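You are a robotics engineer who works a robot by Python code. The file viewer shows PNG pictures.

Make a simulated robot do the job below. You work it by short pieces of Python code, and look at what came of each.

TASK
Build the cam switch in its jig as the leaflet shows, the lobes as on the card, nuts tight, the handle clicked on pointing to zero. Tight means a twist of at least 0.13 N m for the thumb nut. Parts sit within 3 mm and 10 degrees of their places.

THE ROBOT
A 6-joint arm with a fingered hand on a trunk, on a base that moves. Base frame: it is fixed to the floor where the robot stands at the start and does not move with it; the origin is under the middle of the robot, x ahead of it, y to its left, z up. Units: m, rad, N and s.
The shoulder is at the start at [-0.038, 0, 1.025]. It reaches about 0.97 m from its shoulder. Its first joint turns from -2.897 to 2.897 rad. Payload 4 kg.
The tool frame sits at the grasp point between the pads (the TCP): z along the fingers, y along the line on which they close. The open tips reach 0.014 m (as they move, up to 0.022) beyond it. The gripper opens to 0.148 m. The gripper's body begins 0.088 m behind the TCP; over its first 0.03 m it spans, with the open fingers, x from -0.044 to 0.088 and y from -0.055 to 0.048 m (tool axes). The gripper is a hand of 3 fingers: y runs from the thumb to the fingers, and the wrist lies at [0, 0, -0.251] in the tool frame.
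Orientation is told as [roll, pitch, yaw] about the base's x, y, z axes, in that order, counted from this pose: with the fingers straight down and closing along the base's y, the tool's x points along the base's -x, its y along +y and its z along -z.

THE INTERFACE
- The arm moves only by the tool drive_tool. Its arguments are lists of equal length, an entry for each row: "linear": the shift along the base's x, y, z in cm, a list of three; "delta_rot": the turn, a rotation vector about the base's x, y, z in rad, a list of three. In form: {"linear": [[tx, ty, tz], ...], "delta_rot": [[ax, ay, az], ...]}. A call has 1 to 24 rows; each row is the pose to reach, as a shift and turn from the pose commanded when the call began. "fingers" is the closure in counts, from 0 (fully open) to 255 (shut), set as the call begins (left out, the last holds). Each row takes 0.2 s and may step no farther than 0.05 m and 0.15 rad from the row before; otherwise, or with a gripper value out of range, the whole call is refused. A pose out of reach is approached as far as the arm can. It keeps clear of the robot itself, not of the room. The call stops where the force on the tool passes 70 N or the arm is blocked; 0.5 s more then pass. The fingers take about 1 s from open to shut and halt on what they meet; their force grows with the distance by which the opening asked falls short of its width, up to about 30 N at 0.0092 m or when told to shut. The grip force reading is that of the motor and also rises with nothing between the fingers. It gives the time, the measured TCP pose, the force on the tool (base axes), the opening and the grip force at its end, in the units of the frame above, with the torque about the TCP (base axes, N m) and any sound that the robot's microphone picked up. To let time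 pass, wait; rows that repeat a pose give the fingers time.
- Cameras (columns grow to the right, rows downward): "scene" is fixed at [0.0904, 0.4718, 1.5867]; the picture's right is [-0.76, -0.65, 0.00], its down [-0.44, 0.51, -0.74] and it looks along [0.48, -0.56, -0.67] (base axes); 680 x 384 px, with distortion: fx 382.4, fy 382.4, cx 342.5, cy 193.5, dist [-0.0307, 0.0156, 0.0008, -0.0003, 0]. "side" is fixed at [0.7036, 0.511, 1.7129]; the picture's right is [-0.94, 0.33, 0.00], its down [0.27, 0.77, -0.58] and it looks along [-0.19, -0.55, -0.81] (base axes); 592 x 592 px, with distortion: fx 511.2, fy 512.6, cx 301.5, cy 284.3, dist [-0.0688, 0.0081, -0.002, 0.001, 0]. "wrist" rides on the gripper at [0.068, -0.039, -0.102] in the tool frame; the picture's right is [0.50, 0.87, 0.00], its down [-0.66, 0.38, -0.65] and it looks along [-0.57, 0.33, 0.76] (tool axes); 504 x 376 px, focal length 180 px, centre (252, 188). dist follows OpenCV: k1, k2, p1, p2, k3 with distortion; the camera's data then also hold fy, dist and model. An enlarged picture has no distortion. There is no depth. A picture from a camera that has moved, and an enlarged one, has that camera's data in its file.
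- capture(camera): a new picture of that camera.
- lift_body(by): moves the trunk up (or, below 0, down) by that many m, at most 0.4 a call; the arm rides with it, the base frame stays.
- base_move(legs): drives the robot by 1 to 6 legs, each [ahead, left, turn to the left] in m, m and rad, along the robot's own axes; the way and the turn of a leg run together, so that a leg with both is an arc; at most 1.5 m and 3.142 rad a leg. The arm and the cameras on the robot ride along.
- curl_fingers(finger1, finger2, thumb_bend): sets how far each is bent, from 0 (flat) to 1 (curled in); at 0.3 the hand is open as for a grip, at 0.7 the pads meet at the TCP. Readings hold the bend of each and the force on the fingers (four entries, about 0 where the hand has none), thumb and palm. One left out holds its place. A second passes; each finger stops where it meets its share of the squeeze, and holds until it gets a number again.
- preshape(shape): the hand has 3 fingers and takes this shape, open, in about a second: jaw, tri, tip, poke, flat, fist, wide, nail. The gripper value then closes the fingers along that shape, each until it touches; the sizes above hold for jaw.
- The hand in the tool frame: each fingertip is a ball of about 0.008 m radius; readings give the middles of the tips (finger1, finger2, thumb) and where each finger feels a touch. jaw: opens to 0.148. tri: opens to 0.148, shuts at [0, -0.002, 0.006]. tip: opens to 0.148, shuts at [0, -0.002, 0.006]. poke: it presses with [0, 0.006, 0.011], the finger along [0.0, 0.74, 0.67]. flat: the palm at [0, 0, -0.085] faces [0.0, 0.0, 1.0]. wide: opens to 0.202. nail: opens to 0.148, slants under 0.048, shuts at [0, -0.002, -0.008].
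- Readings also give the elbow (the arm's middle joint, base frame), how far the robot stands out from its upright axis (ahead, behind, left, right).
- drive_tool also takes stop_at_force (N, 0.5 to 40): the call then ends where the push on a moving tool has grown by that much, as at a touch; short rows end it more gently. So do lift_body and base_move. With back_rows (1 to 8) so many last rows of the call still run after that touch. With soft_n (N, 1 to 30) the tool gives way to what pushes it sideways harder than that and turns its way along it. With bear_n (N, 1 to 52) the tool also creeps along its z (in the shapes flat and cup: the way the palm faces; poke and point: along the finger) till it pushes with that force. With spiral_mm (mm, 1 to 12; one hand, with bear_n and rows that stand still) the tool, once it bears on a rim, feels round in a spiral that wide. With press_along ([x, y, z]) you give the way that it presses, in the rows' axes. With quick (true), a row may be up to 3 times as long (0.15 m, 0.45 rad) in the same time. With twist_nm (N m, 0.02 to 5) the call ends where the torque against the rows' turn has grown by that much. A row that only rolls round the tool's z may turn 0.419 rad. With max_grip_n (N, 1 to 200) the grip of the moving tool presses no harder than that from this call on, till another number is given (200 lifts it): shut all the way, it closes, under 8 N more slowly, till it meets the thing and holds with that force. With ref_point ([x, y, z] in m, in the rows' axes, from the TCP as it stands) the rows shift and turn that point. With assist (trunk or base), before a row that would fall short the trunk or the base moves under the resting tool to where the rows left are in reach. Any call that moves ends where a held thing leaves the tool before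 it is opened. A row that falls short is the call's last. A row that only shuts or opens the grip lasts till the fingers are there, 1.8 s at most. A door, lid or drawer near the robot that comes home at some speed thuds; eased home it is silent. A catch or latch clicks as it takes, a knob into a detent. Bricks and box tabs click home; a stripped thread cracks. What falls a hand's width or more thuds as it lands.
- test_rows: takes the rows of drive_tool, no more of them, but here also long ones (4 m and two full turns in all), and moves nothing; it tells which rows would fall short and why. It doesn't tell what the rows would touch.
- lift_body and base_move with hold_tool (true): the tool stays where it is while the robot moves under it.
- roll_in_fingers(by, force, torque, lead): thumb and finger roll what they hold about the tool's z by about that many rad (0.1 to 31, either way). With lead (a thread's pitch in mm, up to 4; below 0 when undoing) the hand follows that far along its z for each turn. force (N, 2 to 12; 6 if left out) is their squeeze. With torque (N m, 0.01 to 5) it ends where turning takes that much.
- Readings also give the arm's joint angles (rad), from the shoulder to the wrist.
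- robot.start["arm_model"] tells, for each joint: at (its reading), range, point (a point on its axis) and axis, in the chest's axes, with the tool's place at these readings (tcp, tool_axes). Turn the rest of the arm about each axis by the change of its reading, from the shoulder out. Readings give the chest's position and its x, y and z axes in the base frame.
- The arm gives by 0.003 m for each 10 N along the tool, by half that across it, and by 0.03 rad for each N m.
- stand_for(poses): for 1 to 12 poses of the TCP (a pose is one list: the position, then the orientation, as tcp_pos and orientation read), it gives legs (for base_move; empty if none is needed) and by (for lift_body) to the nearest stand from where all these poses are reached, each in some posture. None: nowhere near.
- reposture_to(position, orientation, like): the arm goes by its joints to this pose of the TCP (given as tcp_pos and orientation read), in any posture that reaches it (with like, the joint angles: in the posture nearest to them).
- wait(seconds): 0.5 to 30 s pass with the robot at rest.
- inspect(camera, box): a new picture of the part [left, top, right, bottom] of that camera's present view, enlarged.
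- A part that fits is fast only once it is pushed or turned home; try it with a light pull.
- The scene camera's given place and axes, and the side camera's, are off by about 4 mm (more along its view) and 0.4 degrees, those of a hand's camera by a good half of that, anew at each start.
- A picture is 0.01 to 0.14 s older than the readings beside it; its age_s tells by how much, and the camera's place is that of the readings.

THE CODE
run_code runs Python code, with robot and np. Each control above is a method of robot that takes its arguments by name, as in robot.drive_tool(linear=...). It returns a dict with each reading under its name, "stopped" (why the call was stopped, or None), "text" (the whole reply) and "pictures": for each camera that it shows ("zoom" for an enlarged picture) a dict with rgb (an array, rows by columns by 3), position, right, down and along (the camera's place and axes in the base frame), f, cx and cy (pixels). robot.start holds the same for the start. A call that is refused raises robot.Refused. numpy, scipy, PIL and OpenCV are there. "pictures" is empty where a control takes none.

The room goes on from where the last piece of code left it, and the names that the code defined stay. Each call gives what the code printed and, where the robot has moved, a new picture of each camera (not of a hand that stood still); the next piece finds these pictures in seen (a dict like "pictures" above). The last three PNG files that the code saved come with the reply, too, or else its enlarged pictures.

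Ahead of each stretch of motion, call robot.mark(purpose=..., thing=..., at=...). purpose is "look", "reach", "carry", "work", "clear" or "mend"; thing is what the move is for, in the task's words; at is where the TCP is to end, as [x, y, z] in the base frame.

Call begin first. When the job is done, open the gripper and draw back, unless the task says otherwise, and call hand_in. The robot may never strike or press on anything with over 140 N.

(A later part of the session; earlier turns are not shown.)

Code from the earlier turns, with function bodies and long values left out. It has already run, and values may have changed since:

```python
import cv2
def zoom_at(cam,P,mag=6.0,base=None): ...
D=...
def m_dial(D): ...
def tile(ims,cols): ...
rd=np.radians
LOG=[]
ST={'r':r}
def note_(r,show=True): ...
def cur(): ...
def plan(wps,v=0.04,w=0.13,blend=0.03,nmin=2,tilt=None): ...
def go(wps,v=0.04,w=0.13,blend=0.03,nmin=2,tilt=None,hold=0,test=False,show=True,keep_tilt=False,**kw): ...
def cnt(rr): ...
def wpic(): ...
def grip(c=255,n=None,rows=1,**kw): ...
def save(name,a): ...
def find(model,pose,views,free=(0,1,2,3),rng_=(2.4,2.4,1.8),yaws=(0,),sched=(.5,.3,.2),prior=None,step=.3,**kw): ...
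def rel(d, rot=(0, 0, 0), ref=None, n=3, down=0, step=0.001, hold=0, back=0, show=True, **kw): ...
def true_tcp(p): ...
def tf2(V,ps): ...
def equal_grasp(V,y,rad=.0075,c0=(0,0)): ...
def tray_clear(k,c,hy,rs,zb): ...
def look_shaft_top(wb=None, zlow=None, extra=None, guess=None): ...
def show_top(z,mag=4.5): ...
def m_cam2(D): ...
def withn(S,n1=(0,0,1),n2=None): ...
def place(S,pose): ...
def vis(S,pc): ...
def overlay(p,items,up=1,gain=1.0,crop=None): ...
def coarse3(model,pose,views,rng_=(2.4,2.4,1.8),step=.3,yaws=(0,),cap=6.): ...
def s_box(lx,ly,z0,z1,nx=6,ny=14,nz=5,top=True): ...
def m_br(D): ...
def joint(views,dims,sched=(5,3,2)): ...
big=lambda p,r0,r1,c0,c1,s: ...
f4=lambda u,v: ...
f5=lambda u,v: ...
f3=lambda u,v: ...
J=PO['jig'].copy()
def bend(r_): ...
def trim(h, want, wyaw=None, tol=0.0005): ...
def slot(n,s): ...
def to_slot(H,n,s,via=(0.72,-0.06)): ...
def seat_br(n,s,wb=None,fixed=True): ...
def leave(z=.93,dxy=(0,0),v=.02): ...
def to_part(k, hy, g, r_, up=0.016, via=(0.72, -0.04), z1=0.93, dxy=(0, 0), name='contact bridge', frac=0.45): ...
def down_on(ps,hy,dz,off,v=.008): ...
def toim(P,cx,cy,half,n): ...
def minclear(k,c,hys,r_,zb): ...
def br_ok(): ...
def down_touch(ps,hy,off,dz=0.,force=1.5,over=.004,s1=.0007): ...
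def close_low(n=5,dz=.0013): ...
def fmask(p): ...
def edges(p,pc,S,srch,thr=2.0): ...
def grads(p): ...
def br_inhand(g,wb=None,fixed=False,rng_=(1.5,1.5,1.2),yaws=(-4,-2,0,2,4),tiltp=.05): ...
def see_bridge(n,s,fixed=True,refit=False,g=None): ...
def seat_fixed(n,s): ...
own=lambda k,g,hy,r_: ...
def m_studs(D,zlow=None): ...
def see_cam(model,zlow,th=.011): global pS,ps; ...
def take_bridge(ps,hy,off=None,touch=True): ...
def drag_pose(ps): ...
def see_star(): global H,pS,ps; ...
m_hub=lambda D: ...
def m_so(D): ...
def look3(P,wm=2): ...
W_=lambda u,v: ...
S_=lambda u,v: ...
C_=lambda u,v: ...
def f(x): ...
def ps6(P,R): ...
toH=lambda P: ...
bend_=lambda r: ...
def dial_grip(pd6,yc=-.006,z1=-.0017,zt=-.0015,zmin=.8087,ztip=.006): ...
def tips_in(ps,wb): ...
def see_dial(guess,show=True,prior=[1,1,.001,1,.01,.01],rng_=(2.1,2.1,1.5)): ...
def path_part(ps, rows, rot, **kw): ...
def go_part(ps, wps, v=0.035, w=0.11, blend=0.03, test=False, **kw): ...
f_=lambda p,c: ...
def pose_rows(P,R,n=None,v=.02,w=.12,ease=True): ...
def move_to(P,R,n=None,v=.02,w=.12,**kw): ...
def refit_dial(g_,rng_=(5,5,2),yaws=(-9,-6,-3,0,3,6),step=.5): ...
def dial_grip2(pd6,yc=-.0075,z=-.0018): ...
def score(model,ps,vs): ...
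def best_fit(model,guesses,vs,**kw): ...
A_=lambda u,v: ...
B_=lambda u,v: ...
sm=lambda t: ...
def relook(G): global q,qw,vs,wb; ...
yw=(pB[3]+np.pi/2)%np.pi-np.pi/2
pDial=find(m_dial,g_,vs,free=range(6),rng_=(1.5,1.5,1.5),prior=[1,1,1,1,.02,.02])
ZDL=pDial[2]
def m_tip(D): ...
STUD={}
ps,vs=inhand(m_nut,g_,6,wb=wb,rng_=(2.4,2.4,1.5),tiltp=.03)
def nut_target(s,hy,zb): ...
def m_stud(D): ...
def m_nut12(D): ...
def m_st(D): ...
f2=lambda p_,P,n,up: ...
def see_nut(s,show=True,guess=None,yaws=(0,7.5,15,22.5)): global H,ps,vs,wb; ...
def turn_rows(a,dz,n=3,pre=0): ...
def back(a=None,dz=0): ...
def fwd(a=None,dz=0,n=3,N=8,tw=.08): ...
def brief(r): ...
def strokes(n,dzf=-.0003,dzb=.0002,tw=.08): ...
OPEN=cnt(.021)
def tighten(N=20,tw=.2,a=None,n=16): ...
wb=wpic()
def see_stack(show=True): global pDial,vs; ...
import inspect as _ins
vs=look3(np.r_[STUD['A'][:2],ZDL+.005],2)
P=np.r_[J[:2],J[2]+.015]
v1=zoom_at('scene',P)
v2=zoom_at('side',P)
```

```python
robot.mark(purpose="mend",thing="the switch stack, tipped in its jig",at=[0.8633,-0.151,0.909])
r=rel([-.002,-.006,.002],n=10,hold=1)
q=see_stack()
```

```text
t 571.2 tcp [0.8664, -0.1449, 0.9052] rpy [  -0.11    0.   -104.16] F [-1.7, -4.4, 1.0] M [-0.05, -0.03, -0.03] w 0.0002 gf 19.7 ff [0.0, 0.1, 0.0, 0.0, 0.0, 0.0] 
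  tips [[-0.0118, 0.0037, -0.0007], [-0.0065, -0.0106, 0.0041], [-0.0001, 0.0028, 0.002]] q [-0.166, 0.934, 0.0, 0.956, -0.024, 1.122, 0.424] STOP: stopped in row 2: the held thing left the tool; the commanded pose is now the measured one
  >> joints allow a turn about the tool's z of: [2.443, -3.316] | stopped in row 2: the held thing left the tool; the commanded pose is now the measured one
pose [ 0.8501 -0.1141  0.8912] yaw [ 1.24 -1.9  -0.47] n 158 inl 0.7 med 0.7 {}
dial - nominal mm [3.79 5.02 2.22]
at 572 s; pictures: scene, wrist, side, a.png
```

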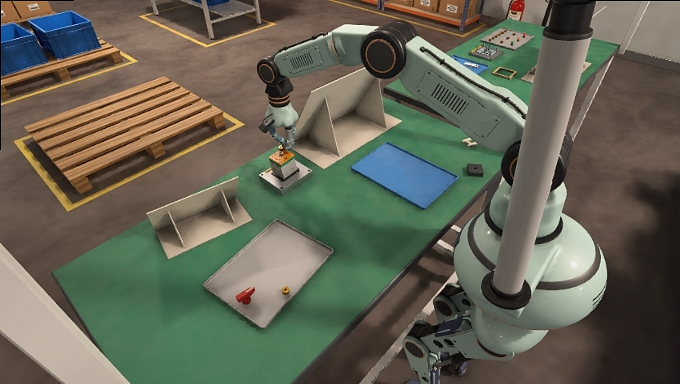

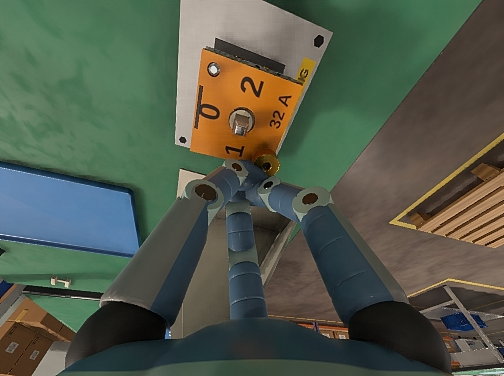

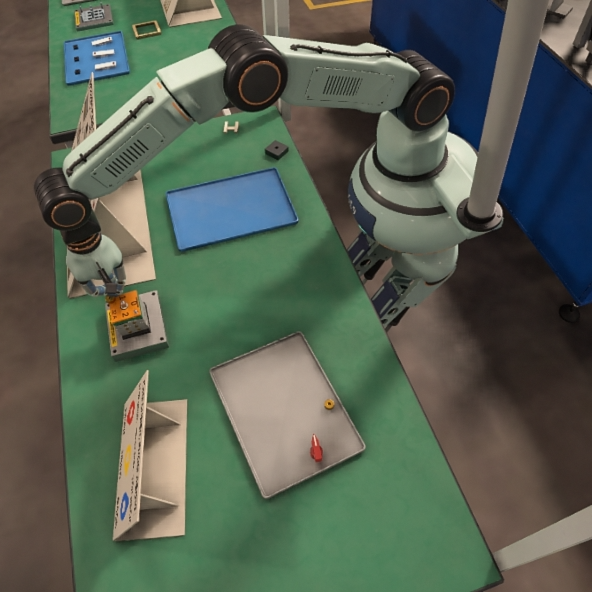

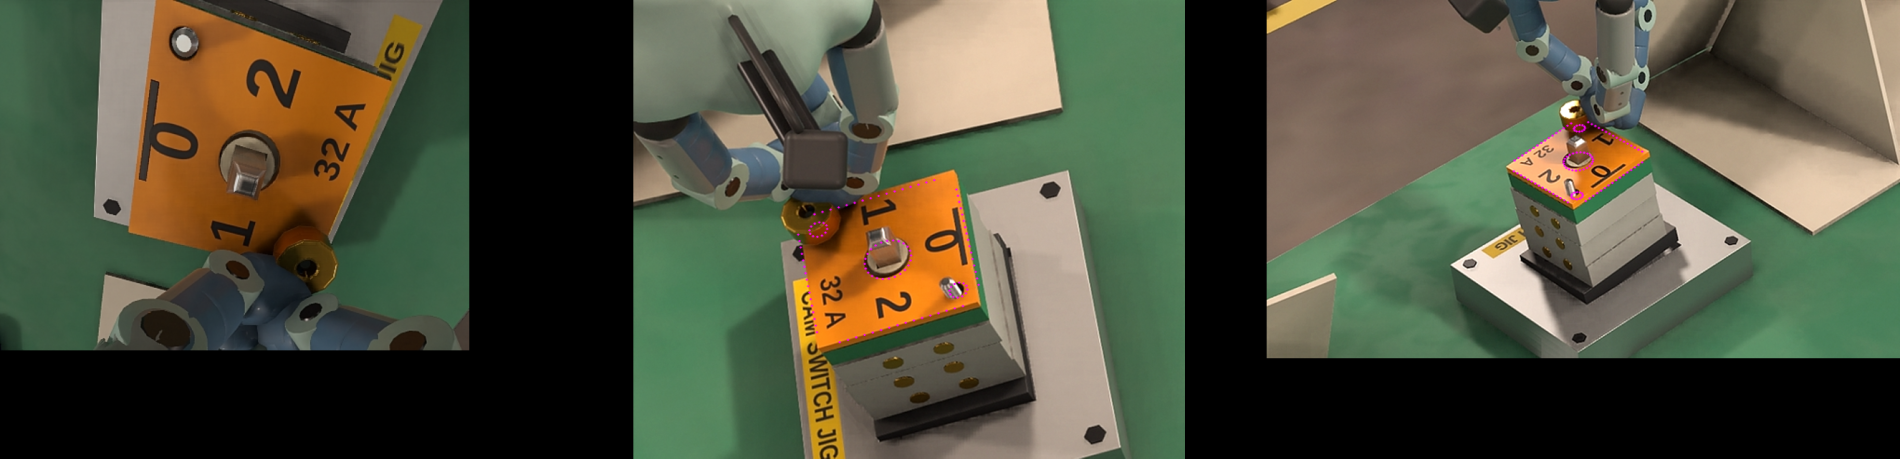

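```python
r=rel([-.002,-.008,.002],n=10,hold=1,max_grip_n=5)
q=see_stack()
```

```text
t 575.9 tcp [0.8642, -0.1518, 0.9068] rpy [-6.0000e-02  1.1000e-01 -1.0393e+02] F [1.1, -1.8, 0.1] M [-0.01, -0.02, 0.02] w 0.0002 gf 5.3 ff [0.1, 0.0, 0.0, 0.0, 0.1, 0.0] 
  tips [[-0.0109, 0.005, -0.0006], [-0.0078, -0.0103, 0.0035], [0.0007, 0.0015, 0.0023]] q [-0.157, 0.923, 0.0, 0.976, -0.023, 1.114, 0.412] STOP: None
  >> joints allow a turn about the tool's z of: [2.443, -3.316]
pose [ 0.8456 -0.1177  0.8897] yaw [-1.69 -1.4  -0.01] n 201 inl 0.84 med 0.47 {}
dial - nominal mm [-0.66  1.44  0.73]
at 576 s; pictures: scene, wrist, side, a.png
```

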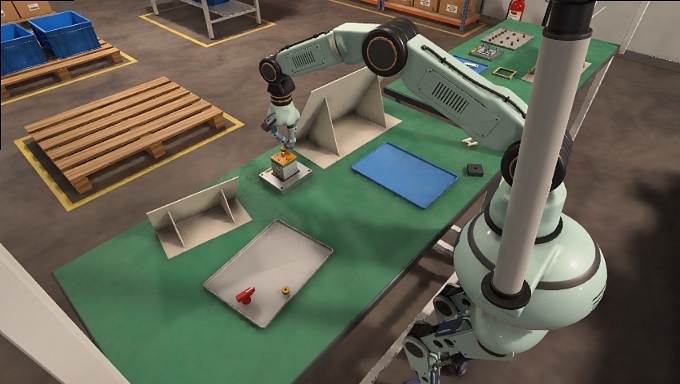

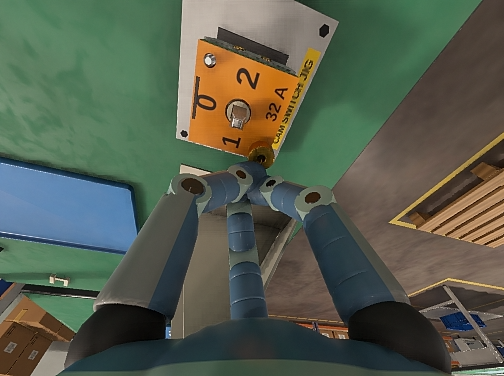

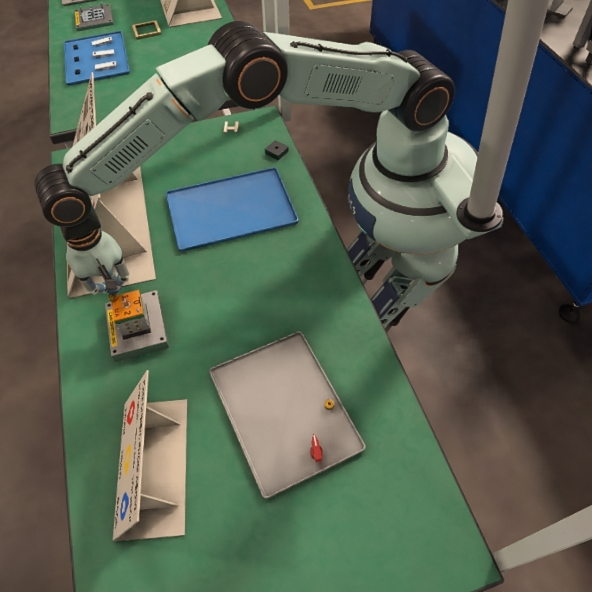

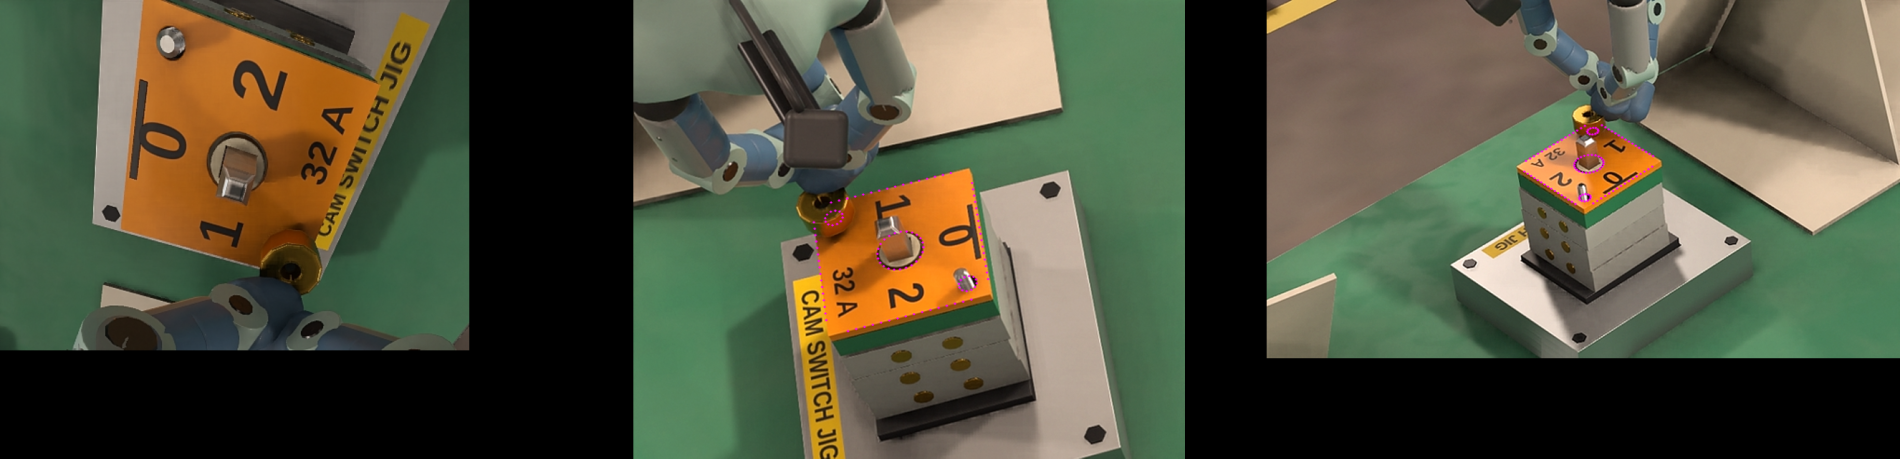

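```python
p,o=cur()
lin=[[0,-.07*i,.05*i] for i in range(1,6)]+[[0,-.35,.25+.3*i] for i in range(1,5)]
r=note_(robot.drive_tool(linear=lin,delta_rot=[[0,0,0]]*len(lin)))
q=see_stack()
print(np.degrees(q[3:]))
```

```text
t 581.1 tcp [0.864, -0.1538, 0.9204] rpy [-6.0000e-02  1.1000e-01 -1.0393e+02] F [0.5, 0.4, 0.6] M [0.0, 0.01, -0.04] w 0.0002 gf 5.3 ff [0.0, 0.0, 0.0, 0.0, 0.0, 0.0] 
  tips [[-0.0109, 0.005, -0.0006], [-0.0072, -0.0107, 0.0043], [0.0004, 0.0012, 0.0028]] q [-0.152, 0.902, 0.0, 0.974, -0.021, 1.134, 0.407] STOP: None
  >> joints allow a turn about the tool's z of: [2.618, -3.316]
pose [ 0.8458 -0.1192  0.8891] yaw [-1.44 -0.12 -0.1 ] n 202 inl 0.8 med 0.37 {}
dial - nominal mm [-0.5 -0.1  0.1]
[-1.43625532 -0.12287229 -0.10032275]
at 582 s; pictures: scene, wrist, side, a.png
```

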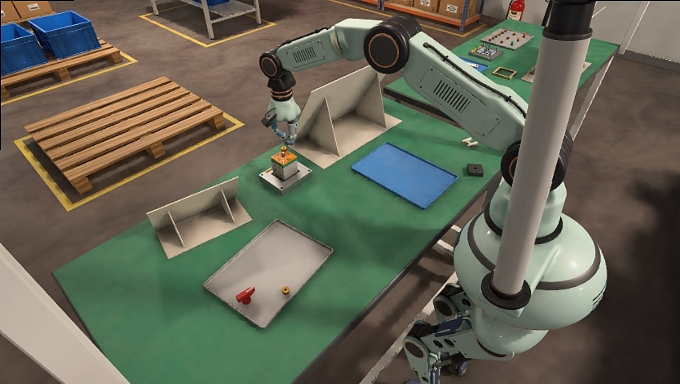

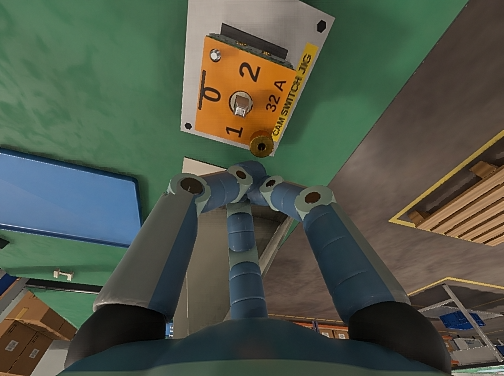

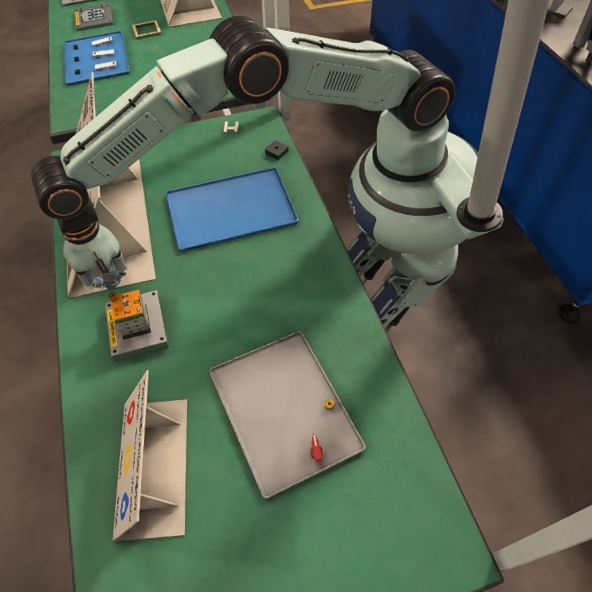

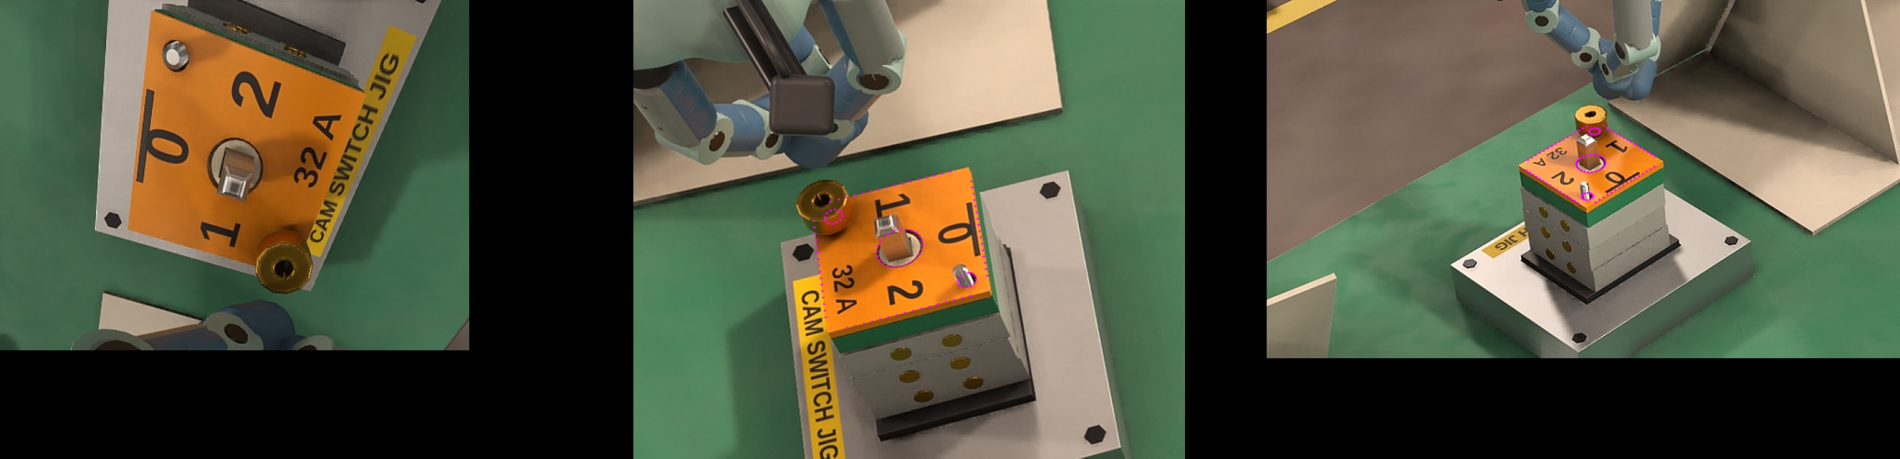

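```python
s=STUD['A']
see_nut(s,guess=np.r_[s[:2],ZDL+.0118,0,0,0])
print(ps)
look_shaft_top()
```

```text
lock [ 0.67 -0.71 -0.05 -0.05 -0.03  1.15] n 103 / 144
score 158 in hand [-14.03  -2.7  -20.16] nut top - stud tip [0.33 0.33 3.09] top over dial 11.83 yaw mod 30 24.4 tilt [-1.7 -0.3]
[ 0.86712735 -0.14046833  0.90078933  0.4258154  -0.02929781 -0.00481673]
shaft top - jig mm [ 0.35 -0.11] yaw -1.61
at 587 s; pictures: a.png
```

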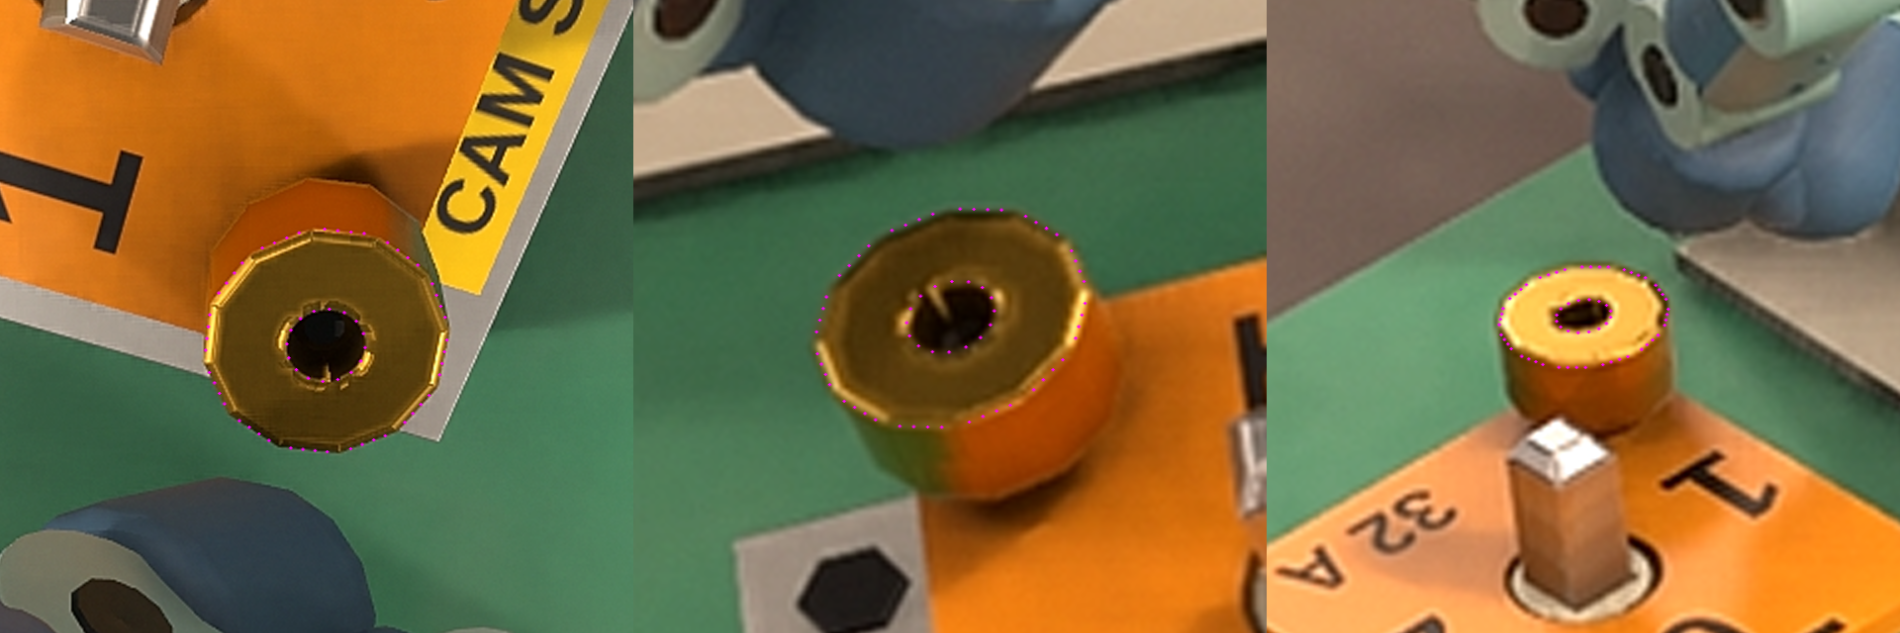

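```python
sp,ims=look_shaft_top(wb,zlow=ZDL)
save('a.png',tile(ims,3))
for l in LOG[-22:]:
    print(l['clock'],l['tcp_pos'],round(np.degrees(l['orientation'][2]),1),'F',l['contact_force'],'M',l['moment'],'w',l['grip_width'],'gf',l['grip_force'],'ff',l['finger forces'][:5],l['fingertips'],(l['stopped'] or '')[:70])
```

```text
shaft top - jig mm [0.11 0.04] yaw -0.24
534.0 [0.8666, -0.14, 0.9045] -103.9 F [-1.8, 1.5, 0.3] M [0.07, 0.02, 0.0] w 0.0103 gf 8.3 ff [7.4, 7.0, 0.1, 0.1, 7.6] [[0.0115, 0.0047, 0.0063], [-0.0111, 0.0071, 0.0051], [-0.0001, -0.0119, 0.0058]] 
535.1 [0.8661, -0.1403, 0.9057] -49.8 F [0.5, 0.0, -0.1] M [0.02, -0.02, 0.0] w 0.0246 gf 0.0 ff [0.0, 0.0, 0.0, 0.1, 0.1] [[0.0178, 0.0099, 0.0051], [-0.018, 0.0106, 0.0056], [0.0003, -0.0201, 0.0059]] 
536.6 [0.8657, -0.139, 0.9035] -103.7 F [-0.3, 0.8, -0.1] M [0.0, 0.01, 0.03] w 0.0146 gf 8.2 ff [6.4, 7.4, 0.1, 0.0, 6.5] [[0.0128, 0.0069, 0.005], [-0.012, 0.007, 0.0057], [0.0001, -0.0141, 0.0043]] 
537.7 [0.866, -0.1393, 0.9039] -49.6 F [-0.2, -0.4, -0.5] M [-0.02, 0.0, -0.02] w 0.0216 gf 0.1 ff [0.1, 0.0, 0.1, 0.0, 0.0] [[0.0159, 0.0092, 0.0053], [-0.0167, 0.0091, 0.0065], [-0.0004, -0.0196, 0.0055]] 
539.6 [0.8669, -0.1398, 0.9029] -103.9 F [0.0, 0.9, 0.7] M [-0.03, 0.03, 0.03] w 0.0145 gf 7.8 ff [6.3, 6.4, 0.0, 0.0, 5.8] [[0.0133, 0.0069, 0.005], [-0.0118, 0.0067, 0.0044], [-0.0002, -0.0133, 0.0056]] 
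540.6 [0.8667, -0.1403, 0.9041] -49.7 F [0.6, -0.5, -0.3] M [-0.04, 0.03, -0.01] w 0.0227 gf 0.1 ff [0.1, 0.1, 0.1, 0.0, 0.0] [[0.0169, 0.009, 0.0057], [-0.0161, 0.0091, 0.0059], [-0.0003, -0.0191, 0.005]] 
542.8 [0.8658, -0.1397, 0.9035] -103.7 F [-0.9, -0.1, -0.4] M [0.0, 0.01, 0.03] w 0.015 gf 8.6 ff [6.1, 5.3, 0.1, 0.0, 5.9] [[0.0128, 0.0062, 0.0045], [-0.0093, 0.0055, 0.0049], [-0.0003, -0.0135, 0.0055]] 
544.0 [0.8673, -0.1401, 0.9058] -49.8 F [-0.6, 0.0, -1.0] M [0.0, 0.0, 0.01] w 0.022 gf 0.1 ff [0.0, 0.0, 0.0, 0.0, 0.1] [[0.0153, 0.0083, 0.005], [-0.0144, 0.0094, 0.0054], [-0.0002, -0.0165, 0.005]] 
545.4 [0.8659, -0.1415, 0.9045] -103.9 F [0.0, -1.3, 0.6] M [-0.01, -0.01, 0.01] w 0.0138 gf 8.4 ff [7.9, 6.1, 0.0, 0.0, 7.5] [[0.0132, 0.0059, 0.0055], [-0.0123, 0.0075, 0.0049], [-0.0004, -0.0146, 0.0045]] 
546.6 [0.8653, -0.1392, 0.9057] -49.8 F [-0.4, -0.7, -0.5] M [0.0, 0.01, -0.01] w 0.0232 gf 0.1 ff [0.1, 0.0, 0.0, 0.0, 0.0] [[0.0171, 0.0103, 0.0058], [-0.0155, 0.0088, 0.0063], [0.0005, -0.0195, 0.0058]] 
548.5 [0.865, -0.1406, 0.9041] -103.8 F [-0.2, 0.3, 0.1] M [0.03, 0.0, 0.07] w 0.0141 gf 8.1 ff [7.8, 5.8, 0.0, 0.1, 6.9] [[0.0132, 0.0058, 0.0059], [-0.0119, 0.0068, 0.0061], [-0.0002, -0.0138, 0.0049]] 
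549.6 [0.8672, -0.1397, 0.9041] -49.8 F [-1.3, -0.2, 0.0] M [-0.01, 0.01, -0.01] w 0.0234 gf 0.1 ff [0.1, 0.0, 0.0, 0.0, 0.0] [[0.0169, 0.0088, 0.0055], [-0.0164, 0.0089, 0.0054], [0.0, -0.0198, 0.0061]] 
551.1 [0.8668, -0.1392, 0.9037] -103.6 F [-1.1, 0.0, 0.2] M [-0.04, -0.01, 0.05] w 0.0165 gf 6.2 ff [4.3, 4.6, 0.1, 0.0, 3.9] [[0.0127, 0.0059, 0.0057], [-0.0122, 0.0073, 0.0054], [-0.0006, -0.0146, 0.0057]] 
552.2 [0.8671, -0.1402, 0.9039] -49.6 F [0.1, -0.2, 1.0] M [0.04, 0.0, -0.01] w 0.0223 gf 0.0 ff [0.0, 0.0, 0.0, 0.1, 0.0] [[0.0157, 0.0079, 0.0046], [-0.0148, 0.0102, 0.0055], [-0.0001, -0.0182, 0.0048]] 
553.7 [0.866, -0.1402, 0.9048] -103.6 F [-0.3, -1.8, 0.3] M [0.02, -0.01, 0.1] w 0.0139 gf 7.4 ff [5.3, 5.3, 0.1, 0.0, 6.3] [[0.0148, 0.0062, 0.0056], [-0.0113, 0.0077, 0.0055], [0.0003, -0.0145, 0.006]] 
554.9 [0.866, -0.1398, 0.9052] -49.8 F [0.4, -0.3, 0.0] M [-0.02, 0.0, -0.01] w 0.027 gf 0.2 ff [0.0, 0.1, 0.1, 0.0, 0.1] [[0.0178, 0.0102, 0.0062], [-0.0176, 0.0105, 0.006], [-0.0003, -0.0214, 0.0054]] 
557.5 [0.8658, -0.1387, 0.9044] -103.3 F [-0.8, 1.7, 0.1] M [0.02, 0.0, 0.1] w 0.0129 gf 7.6 ff [6.5, 8.3, 0.1, 0.1, 5.9] [[0.0108, 0.0036, 0.0049], [-0.0115, 0.0073, 0.006], [0.0004, -0.0143, 0.0051]] stopped in row 4: the torque grew by the amount asked; the commanded p
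558.5 [0.8667, -0.1397, 0.9032] -49.7 F [1.1, 0.0, -0.1] M [0.02, -0.01, -0.02] w 0.0276 gf 0.0 ff [0.0, 0.0, 0.0, 0.0, 0.0] [[0.0191, 0.0099, 0.0048], [-0.0178, 0.0107, 0.0067], [0.0, -0.0212, 0.0064]] 
563.6 [0.8662, -0.1442, 0.9066] -103.9 F [-0.7, -9.2, 5.3] M [0.29, 0.17, 0.05] w 0.0078 gf 20.0 ff [0.1, 0.0, 0.1, 0.1, 0.0] [[-0.005, 0.0047, -0.0001], [-0.0051, -0.0031, 0.0005], [0.0007, -0.0083, 0.0038]] 
571.2 [0.8664, -0.1449, 0.9052] -104.2 F [-1.7, -4.4, 1.0] M [-0.05, -0.03, -0.03] w 0.0002 gf 19.7 ff [0.0, 0.1, 0.0, 0.0, 0.0] [[-0.0118, 0.0037, -0.0007], [-0.0065, -0.0106, 0.0041], [-0.0001, 0.0028, 0.002]] stopped in row 2: the held thing left the tool; the commanded pose is 
575.9 [0.8642, -0.1518, 0.9068] -103.9 F [1.1, -1.8, 0.1] M [-0.01, -0.02, 0.02] w 0.0002 gf 5.3 ff [0.1, 0.0, 0.0, 0.0, 0.1] [[-0.0109, 0.005, -0.0006], [-0.0078, -0.0103, 0.0035], [0.0007, 0.0015, 0.0023]] 
581.1 [0.864, -0.1538, 0.9204] -103.9 F [0.5, 0.4, 0.6] M [0.0, 0.01, -0.04] w 0.0002 gf 5.3 ff [0.0, 0.0, 0.0, 0.0, 0.0] [[-0.0109, 0.005, -0.0006], [-0.0072, -0.0107, 0.0043], [0.0004, 0.0012, 0.0028]]
at 589 s; pictures: a.png
```

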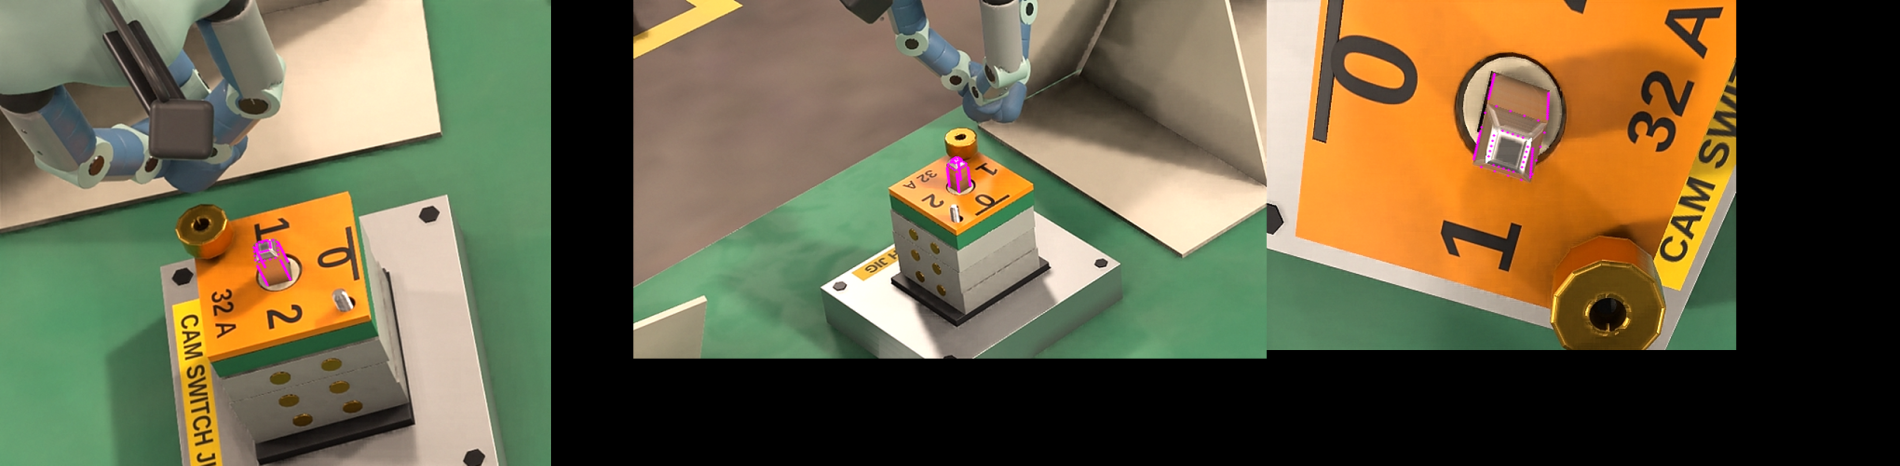

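```python
NA=np.r_[ps[:3]]
NA[:2]=(NA[:2]+STUD['A'][:2])/2
robot.mark(purpose="reach",thing="thumb nut on the front stud",at=[float(NA[0]),float(NA[1]),0.9038])
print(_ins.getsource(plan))
r=go([[NA[0],NA[1],.9204,rd(-56)],[NA[0],NA[1],.911,rd(-50)]],v=.008,w=.2,blend=.004,fingers=OPEN,max_grip_n=8,hold=1)
see_nut(STUD['A'],guess=np.r_[NA,0,0,0])
print(true_tcp(wb))
```

```text
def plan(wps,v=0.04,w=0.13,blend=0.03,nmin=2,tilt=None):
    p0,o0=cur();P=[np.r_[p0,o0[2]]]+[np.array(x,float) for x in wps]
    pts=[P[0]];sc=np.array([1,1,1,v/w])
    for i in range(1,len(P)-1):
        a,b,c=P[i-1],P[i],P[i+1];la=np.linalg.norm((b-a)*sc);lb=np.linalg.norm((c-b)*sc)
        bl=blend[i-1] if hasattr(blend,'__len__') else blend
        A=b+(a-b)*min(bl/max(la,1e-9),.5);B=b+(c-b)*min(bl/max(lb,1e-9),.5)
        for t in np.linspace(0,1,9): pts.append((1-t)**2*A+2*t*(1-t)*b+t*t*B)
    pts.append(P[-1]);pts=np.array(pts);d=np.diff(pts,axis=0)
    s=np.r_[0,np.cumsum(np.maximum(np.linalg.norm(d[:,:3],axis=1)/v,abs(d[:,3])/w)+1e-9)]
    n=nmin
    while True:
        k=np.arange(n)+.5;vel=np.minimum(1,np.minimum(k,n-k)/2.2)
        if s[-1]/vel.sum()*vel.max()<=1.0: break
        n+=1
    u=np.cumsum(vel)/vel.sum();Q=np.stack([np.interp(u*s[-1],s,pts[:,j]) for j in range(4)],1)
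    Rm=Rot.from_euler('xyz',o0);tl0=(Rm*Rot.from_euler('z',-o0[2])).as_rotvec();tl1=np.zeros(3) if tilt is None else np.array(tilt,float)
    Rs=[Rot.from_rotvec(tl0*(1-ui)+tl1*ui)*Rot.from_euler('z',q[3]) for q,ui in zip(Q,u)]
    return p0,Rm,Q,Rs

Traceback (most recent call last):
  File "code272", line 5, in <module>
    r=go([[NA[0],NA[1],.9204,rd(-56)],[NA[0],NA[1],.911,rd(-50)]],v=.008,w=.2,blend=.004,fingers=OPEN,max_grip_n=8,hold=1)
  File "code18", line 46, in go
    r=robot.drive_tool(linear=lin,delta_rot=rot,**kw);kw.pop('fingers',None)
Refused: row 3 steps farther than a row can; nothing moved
at 589 s; pictures: scene, wrist, side
```

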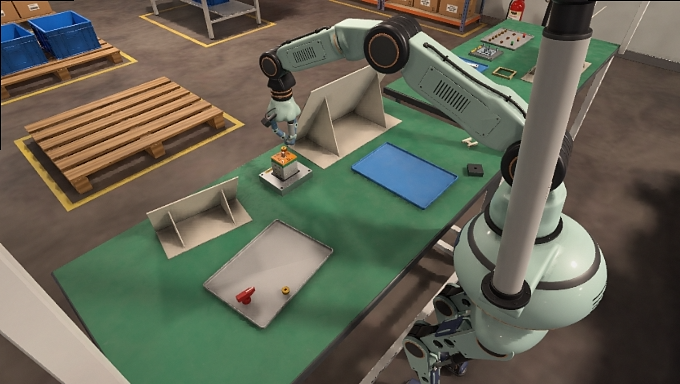

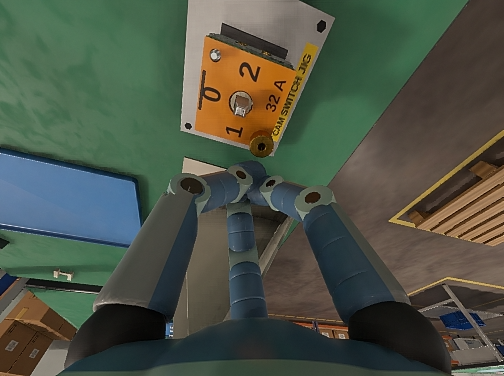

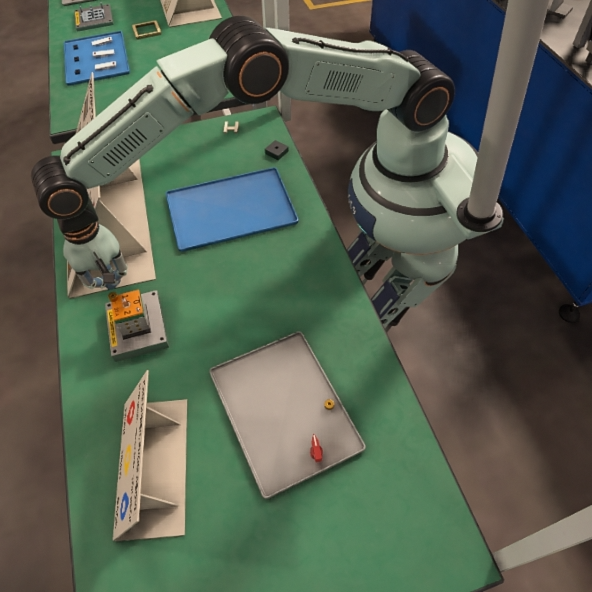

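```python
r=go([[NA[0],NA[1],.9204,rd(-56)],[NA[0],NA[1],.912,rd(-50)]],v=.008,w=.14,blend=.004,fingers=OPEN,max_grip_n=8,hold=1)
see_nut(STUD['A'],guess=np.r_[NA,0,0,0])
print(true_tcp(wb))
```

```text
t 593.3 tcp [0.8656, -0.1401, 0.9121] rpy [ -0.11   0.   -50.13] F [0.0, 0.2, -0.1] M [-0.01, 0.0, 0.0] w 0.0262 gf 0.0 ff [0.0, 0.0, 0.0, 0.0, 0.0, 0.0] 
  tips [[0.0176, 0.0108, 0.0062], [-0.0179, 0.01, 0.0059], [0.0, -0.0202, 0.0052]] q [-0.173, 0.923, 0.0, 0.96, -0.026, 1.129, -0.51] STOP: None
  >> joints allow a turn about the tool's z of: [3.491, -2.443]
lock [-0.04 -0.47 -0.62 -0.07  0.16  0.89] n 107 / 144
score 108 in hand [  1.     1.05 -11.63] nut top - stud tip [0.14 0.29 3.31] top over dial 12.04 yaw mod 30 24.7 tilt [-0.2 -1.8]
{'tcp_pos': array([ 0.86550553, -0.14042638,  0.91262922]), 'orientation': array([-3.77967293e-04,  1.89329735e-03, -8.75524225e-01])}
at 593 s; pictures: scene, wrist, side, a.png
```

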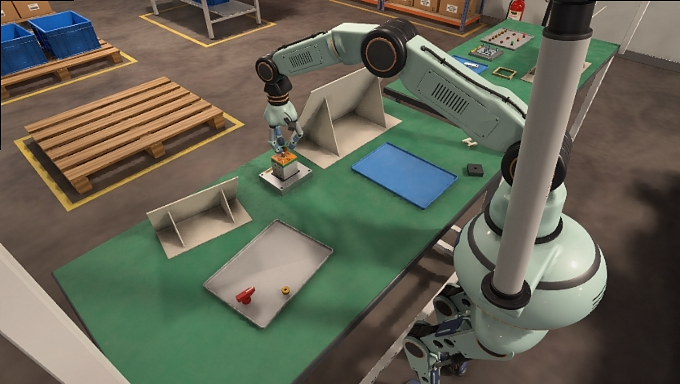

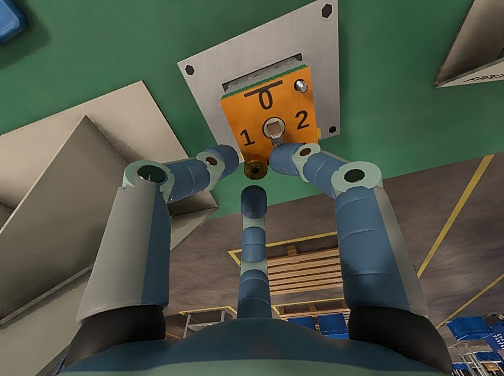

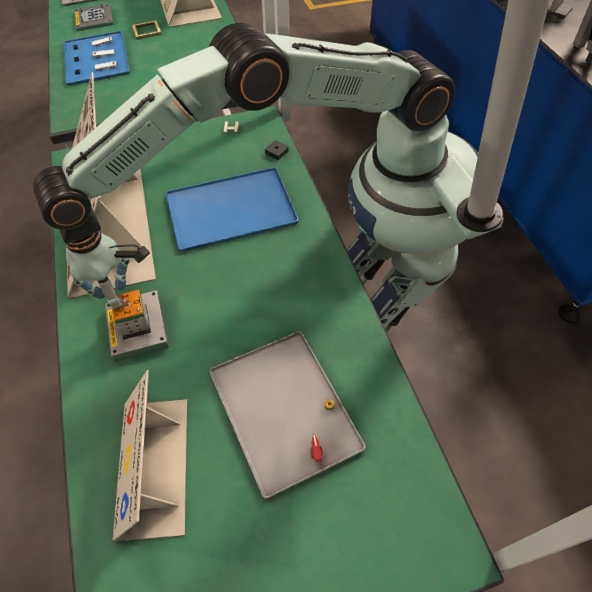

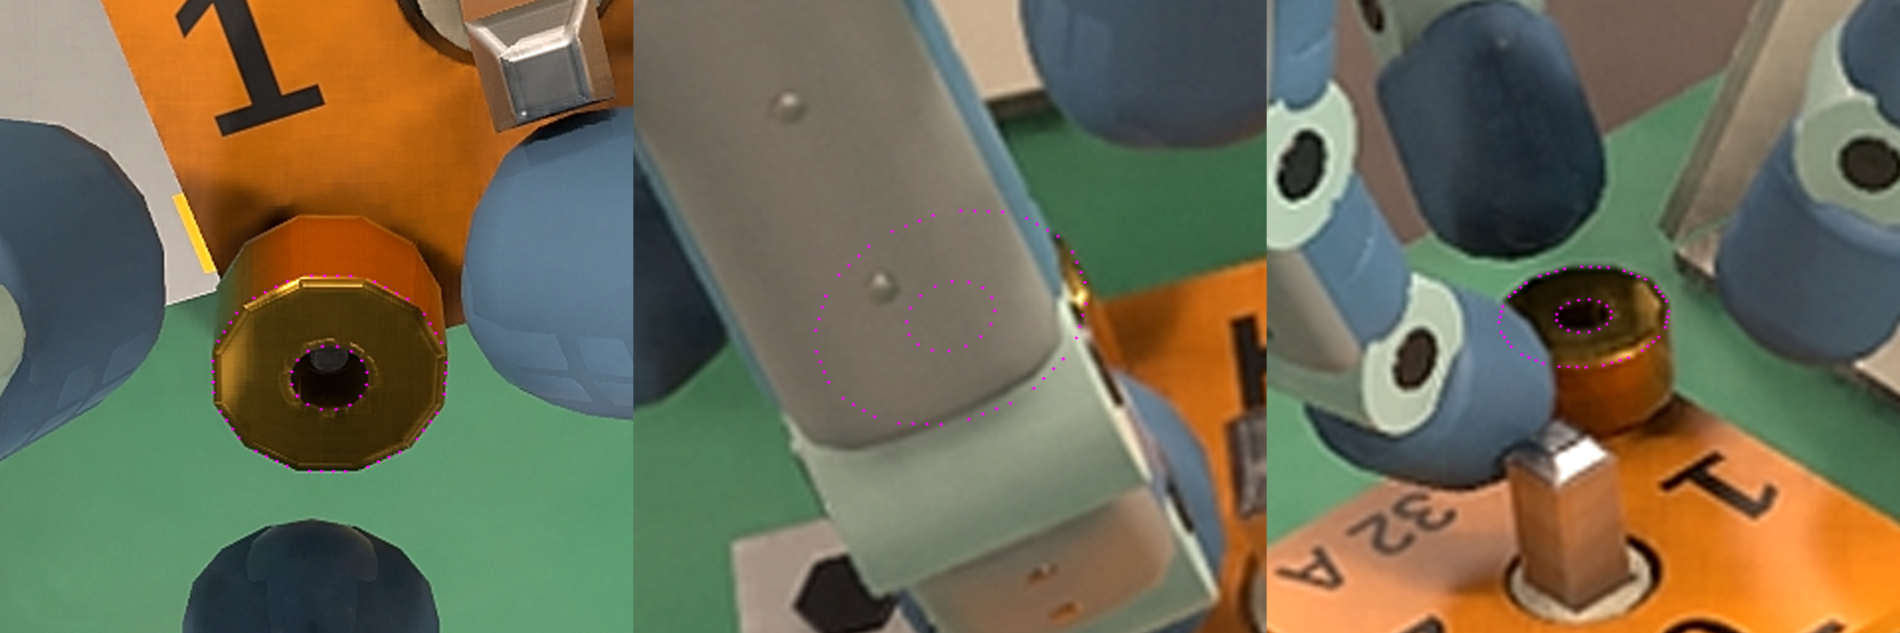

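```python
t=true_tcp(wb)['tcp_pos'];d=np.r_[ps[:2]-t[:2],0]
r=rel(d+[0,0,-.003],rot=(0,0,rd(-3)),n=2,down=t[2]-.003-.9036,step=.0015,stop_at_force=2.5)
if not r['stopped']:
    robot.mark(purpose="work",thing="thumb nut on the front stud",at=[float(ps[0]),float(ps[1]),0.9036])
    r=grip(cnt(.0135),n=14,rows=4)
    see_nut(STUD['A'],guess=np.r_[NA,0,0,0]);print(true_tcp(wb))
```

```text
t 595.0 tcp [0.8661, -0.1397, 0.9041] rpy [ -0.11   0.17 -52.88] F [-0.1, 0.7, 2.3] M [0.03, 0.0, -0.01] w 0.0264 gf 0.0 ff [0.0, 0.0, 0.0, 0.0, 0.0, 0.0] 
  tips [[0.0176, 0.0108, 0.0062], [-0.0179, 0.01, 0.0059], [0.0, -0.0202, 0.0052]] q [-0.173, 0.939, 0.0, 0.955, -0.024, 1.119, -0.464] STOP: None
  >> joints allow a turn about the tool's z of: [3.316, -2.443]
t 596.9 tcp [0.8659, -0.1411, 0.9024] rpy [ -0.11   0.06 -52.88] F [0.6, -1.2, -0.4] M [0.01, 0.01, -0.02] w 0.0142 gf 11.0 ff [9.4, 9.1, 0.0, 0.0, 8.1, 0.0] 
  tips [[0.011, 0.0057, 0.0042], [-0.0103, 0.0034, 0.004], [0.0003, -0.0107, 0.0029]] q [-0.173, 0.939, 0.0, 0.955, -0.026, 1.117, -0.464] STOP: None
  >> mean force: [0.6, -0.17, 1.08] | touch: [[0.0094, 0.0053, 0.0039], [-0.0063, 0.0044, 0.0041], [0.0003, -0.0081, 0.004]] | joints allow a turn about the tool's z of: [3.316, -2.443]
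lock [-0.1  -0.37  0.32 -0.01  0.13 -0.05] n 100 / 144
score 60 in hand [-0.43 -0.06 -2.28] nut top - stud tip [-0.22  0.61  2.93] top over dial 11.67 yaw mod 30 25.5 tilt [ 3.5 -1.5]
{'tcp_pos': array([ 0.86688631, -0.14049053,  0.9029077 ]), 'orientation': array([-2.26232205e-03,  2.80607637e-04, -9.22145194e-01])}
at 597 s; pictures: scene, wrist, side, a.png
```

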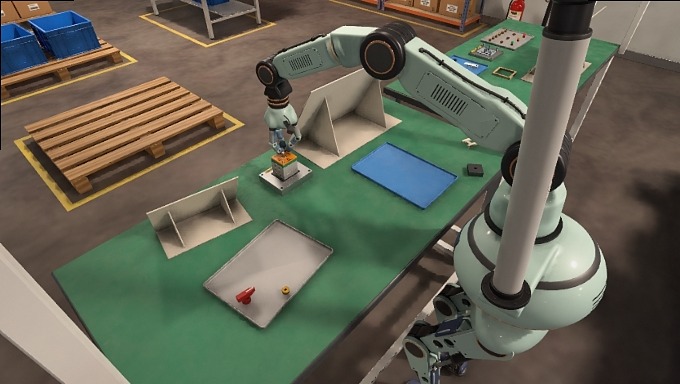

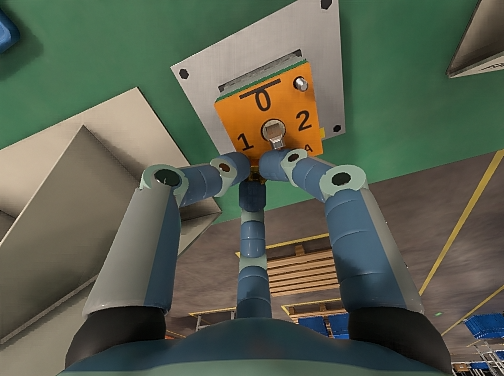

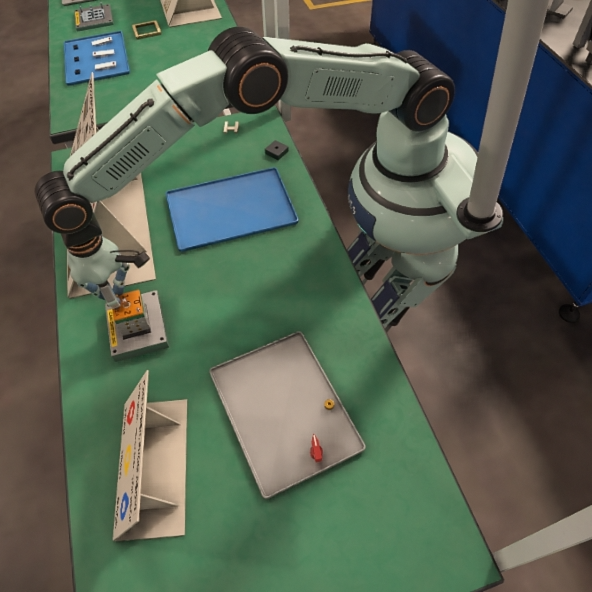

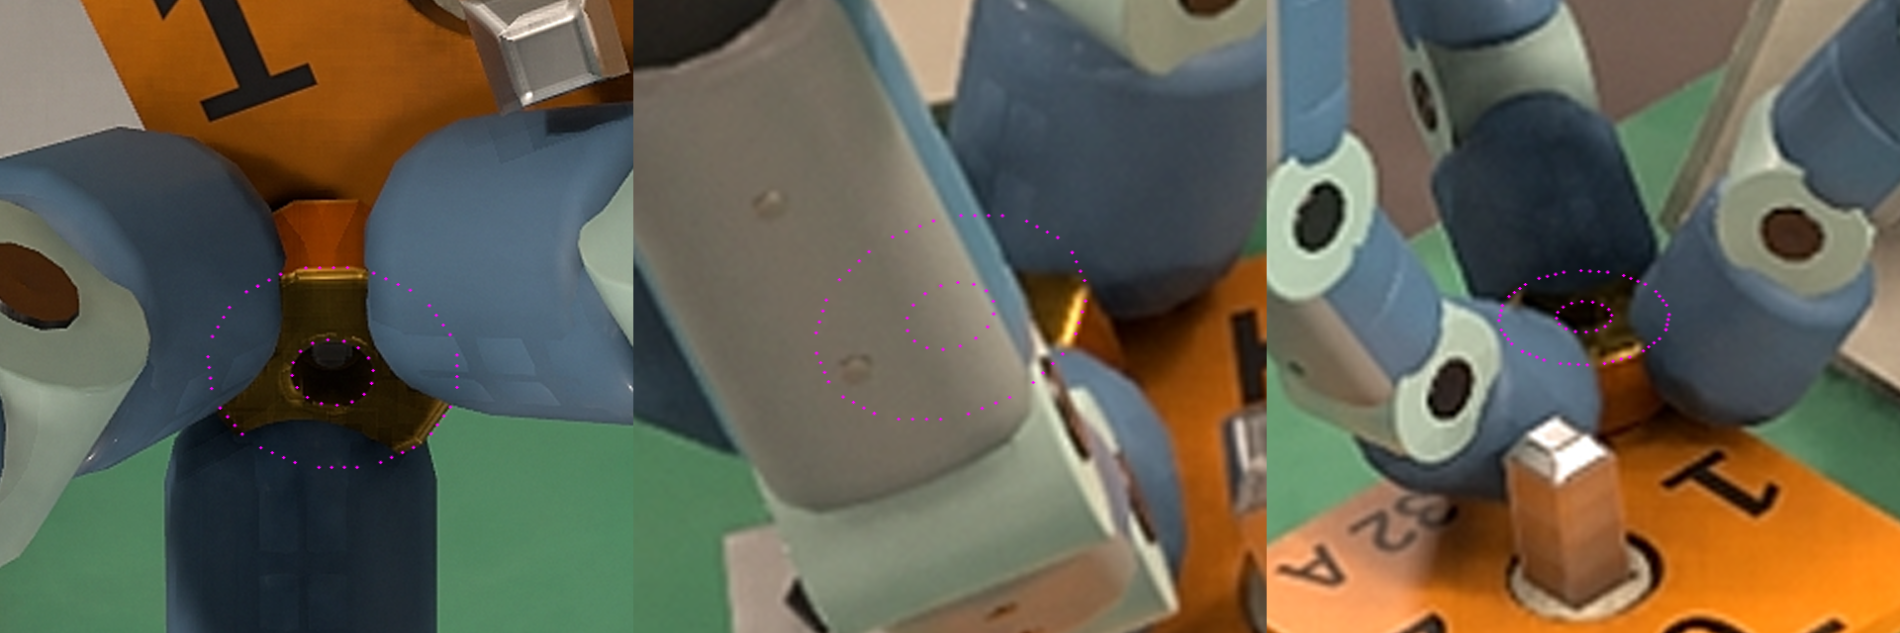

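```python
c=robot.capture(camera='wrist');print(c.keys());print(c['text'][:600])
w_=robot.wait(seconds=.5);print(w_['text'][:900])
```

```text
dict_keys(['stopped', 'text', 'taken', 'pictures'])
taken
clock: 597.4
tcp_pos: [0.8659, -0.141, 0.9025]
orientation: [-0.002, 0.001, -0.923]
contact_force: [1.5, -0.5, -0.7]
mean force: [0.8, -0.77, 0.19]
moment: [0.02, 0.01, -0.03]
grip_width: 0.0145
grip_force: 11.5
shape: tip
bend: [0.68, 0.69, 0.66]
finger forces: [8.3, 7.5, 0.0, 0.0, 6.6, 0.0]
fingertips: [[0.011, 0.0057, 0.0042], [-0.0105, 0.0043, 0.004], [0.0001, -0.0115, 0.0045]]
touch: [[0.0095, 0.0037, 0.0037], [-0.0068, 0.0036, 0.0038], [0.0013, -0.0079, 0.0049]]
joint angles: [-0.173, 0.939, 0.0, 0.955, -0.026, 1.117, -0.463]
elbow: [0.5447, -0.1996, 1.2714]
trunk travel left (down, up): [-0.274, 0.042]
robot x, y, heading: [0.2258, -0.2566, 0.003]
stands out: [0.695, 0.278, 0.36, 0.26]
chest position: [0.1721, -0.2561, 1.1293]
chest axes: [[0.9911, 0.0034, -0.133], [-0.0034, 1.0, 0.0], [0.133, 0.0004, 0.9911]]
at 597 s; pictures: scene, wrist, side
```

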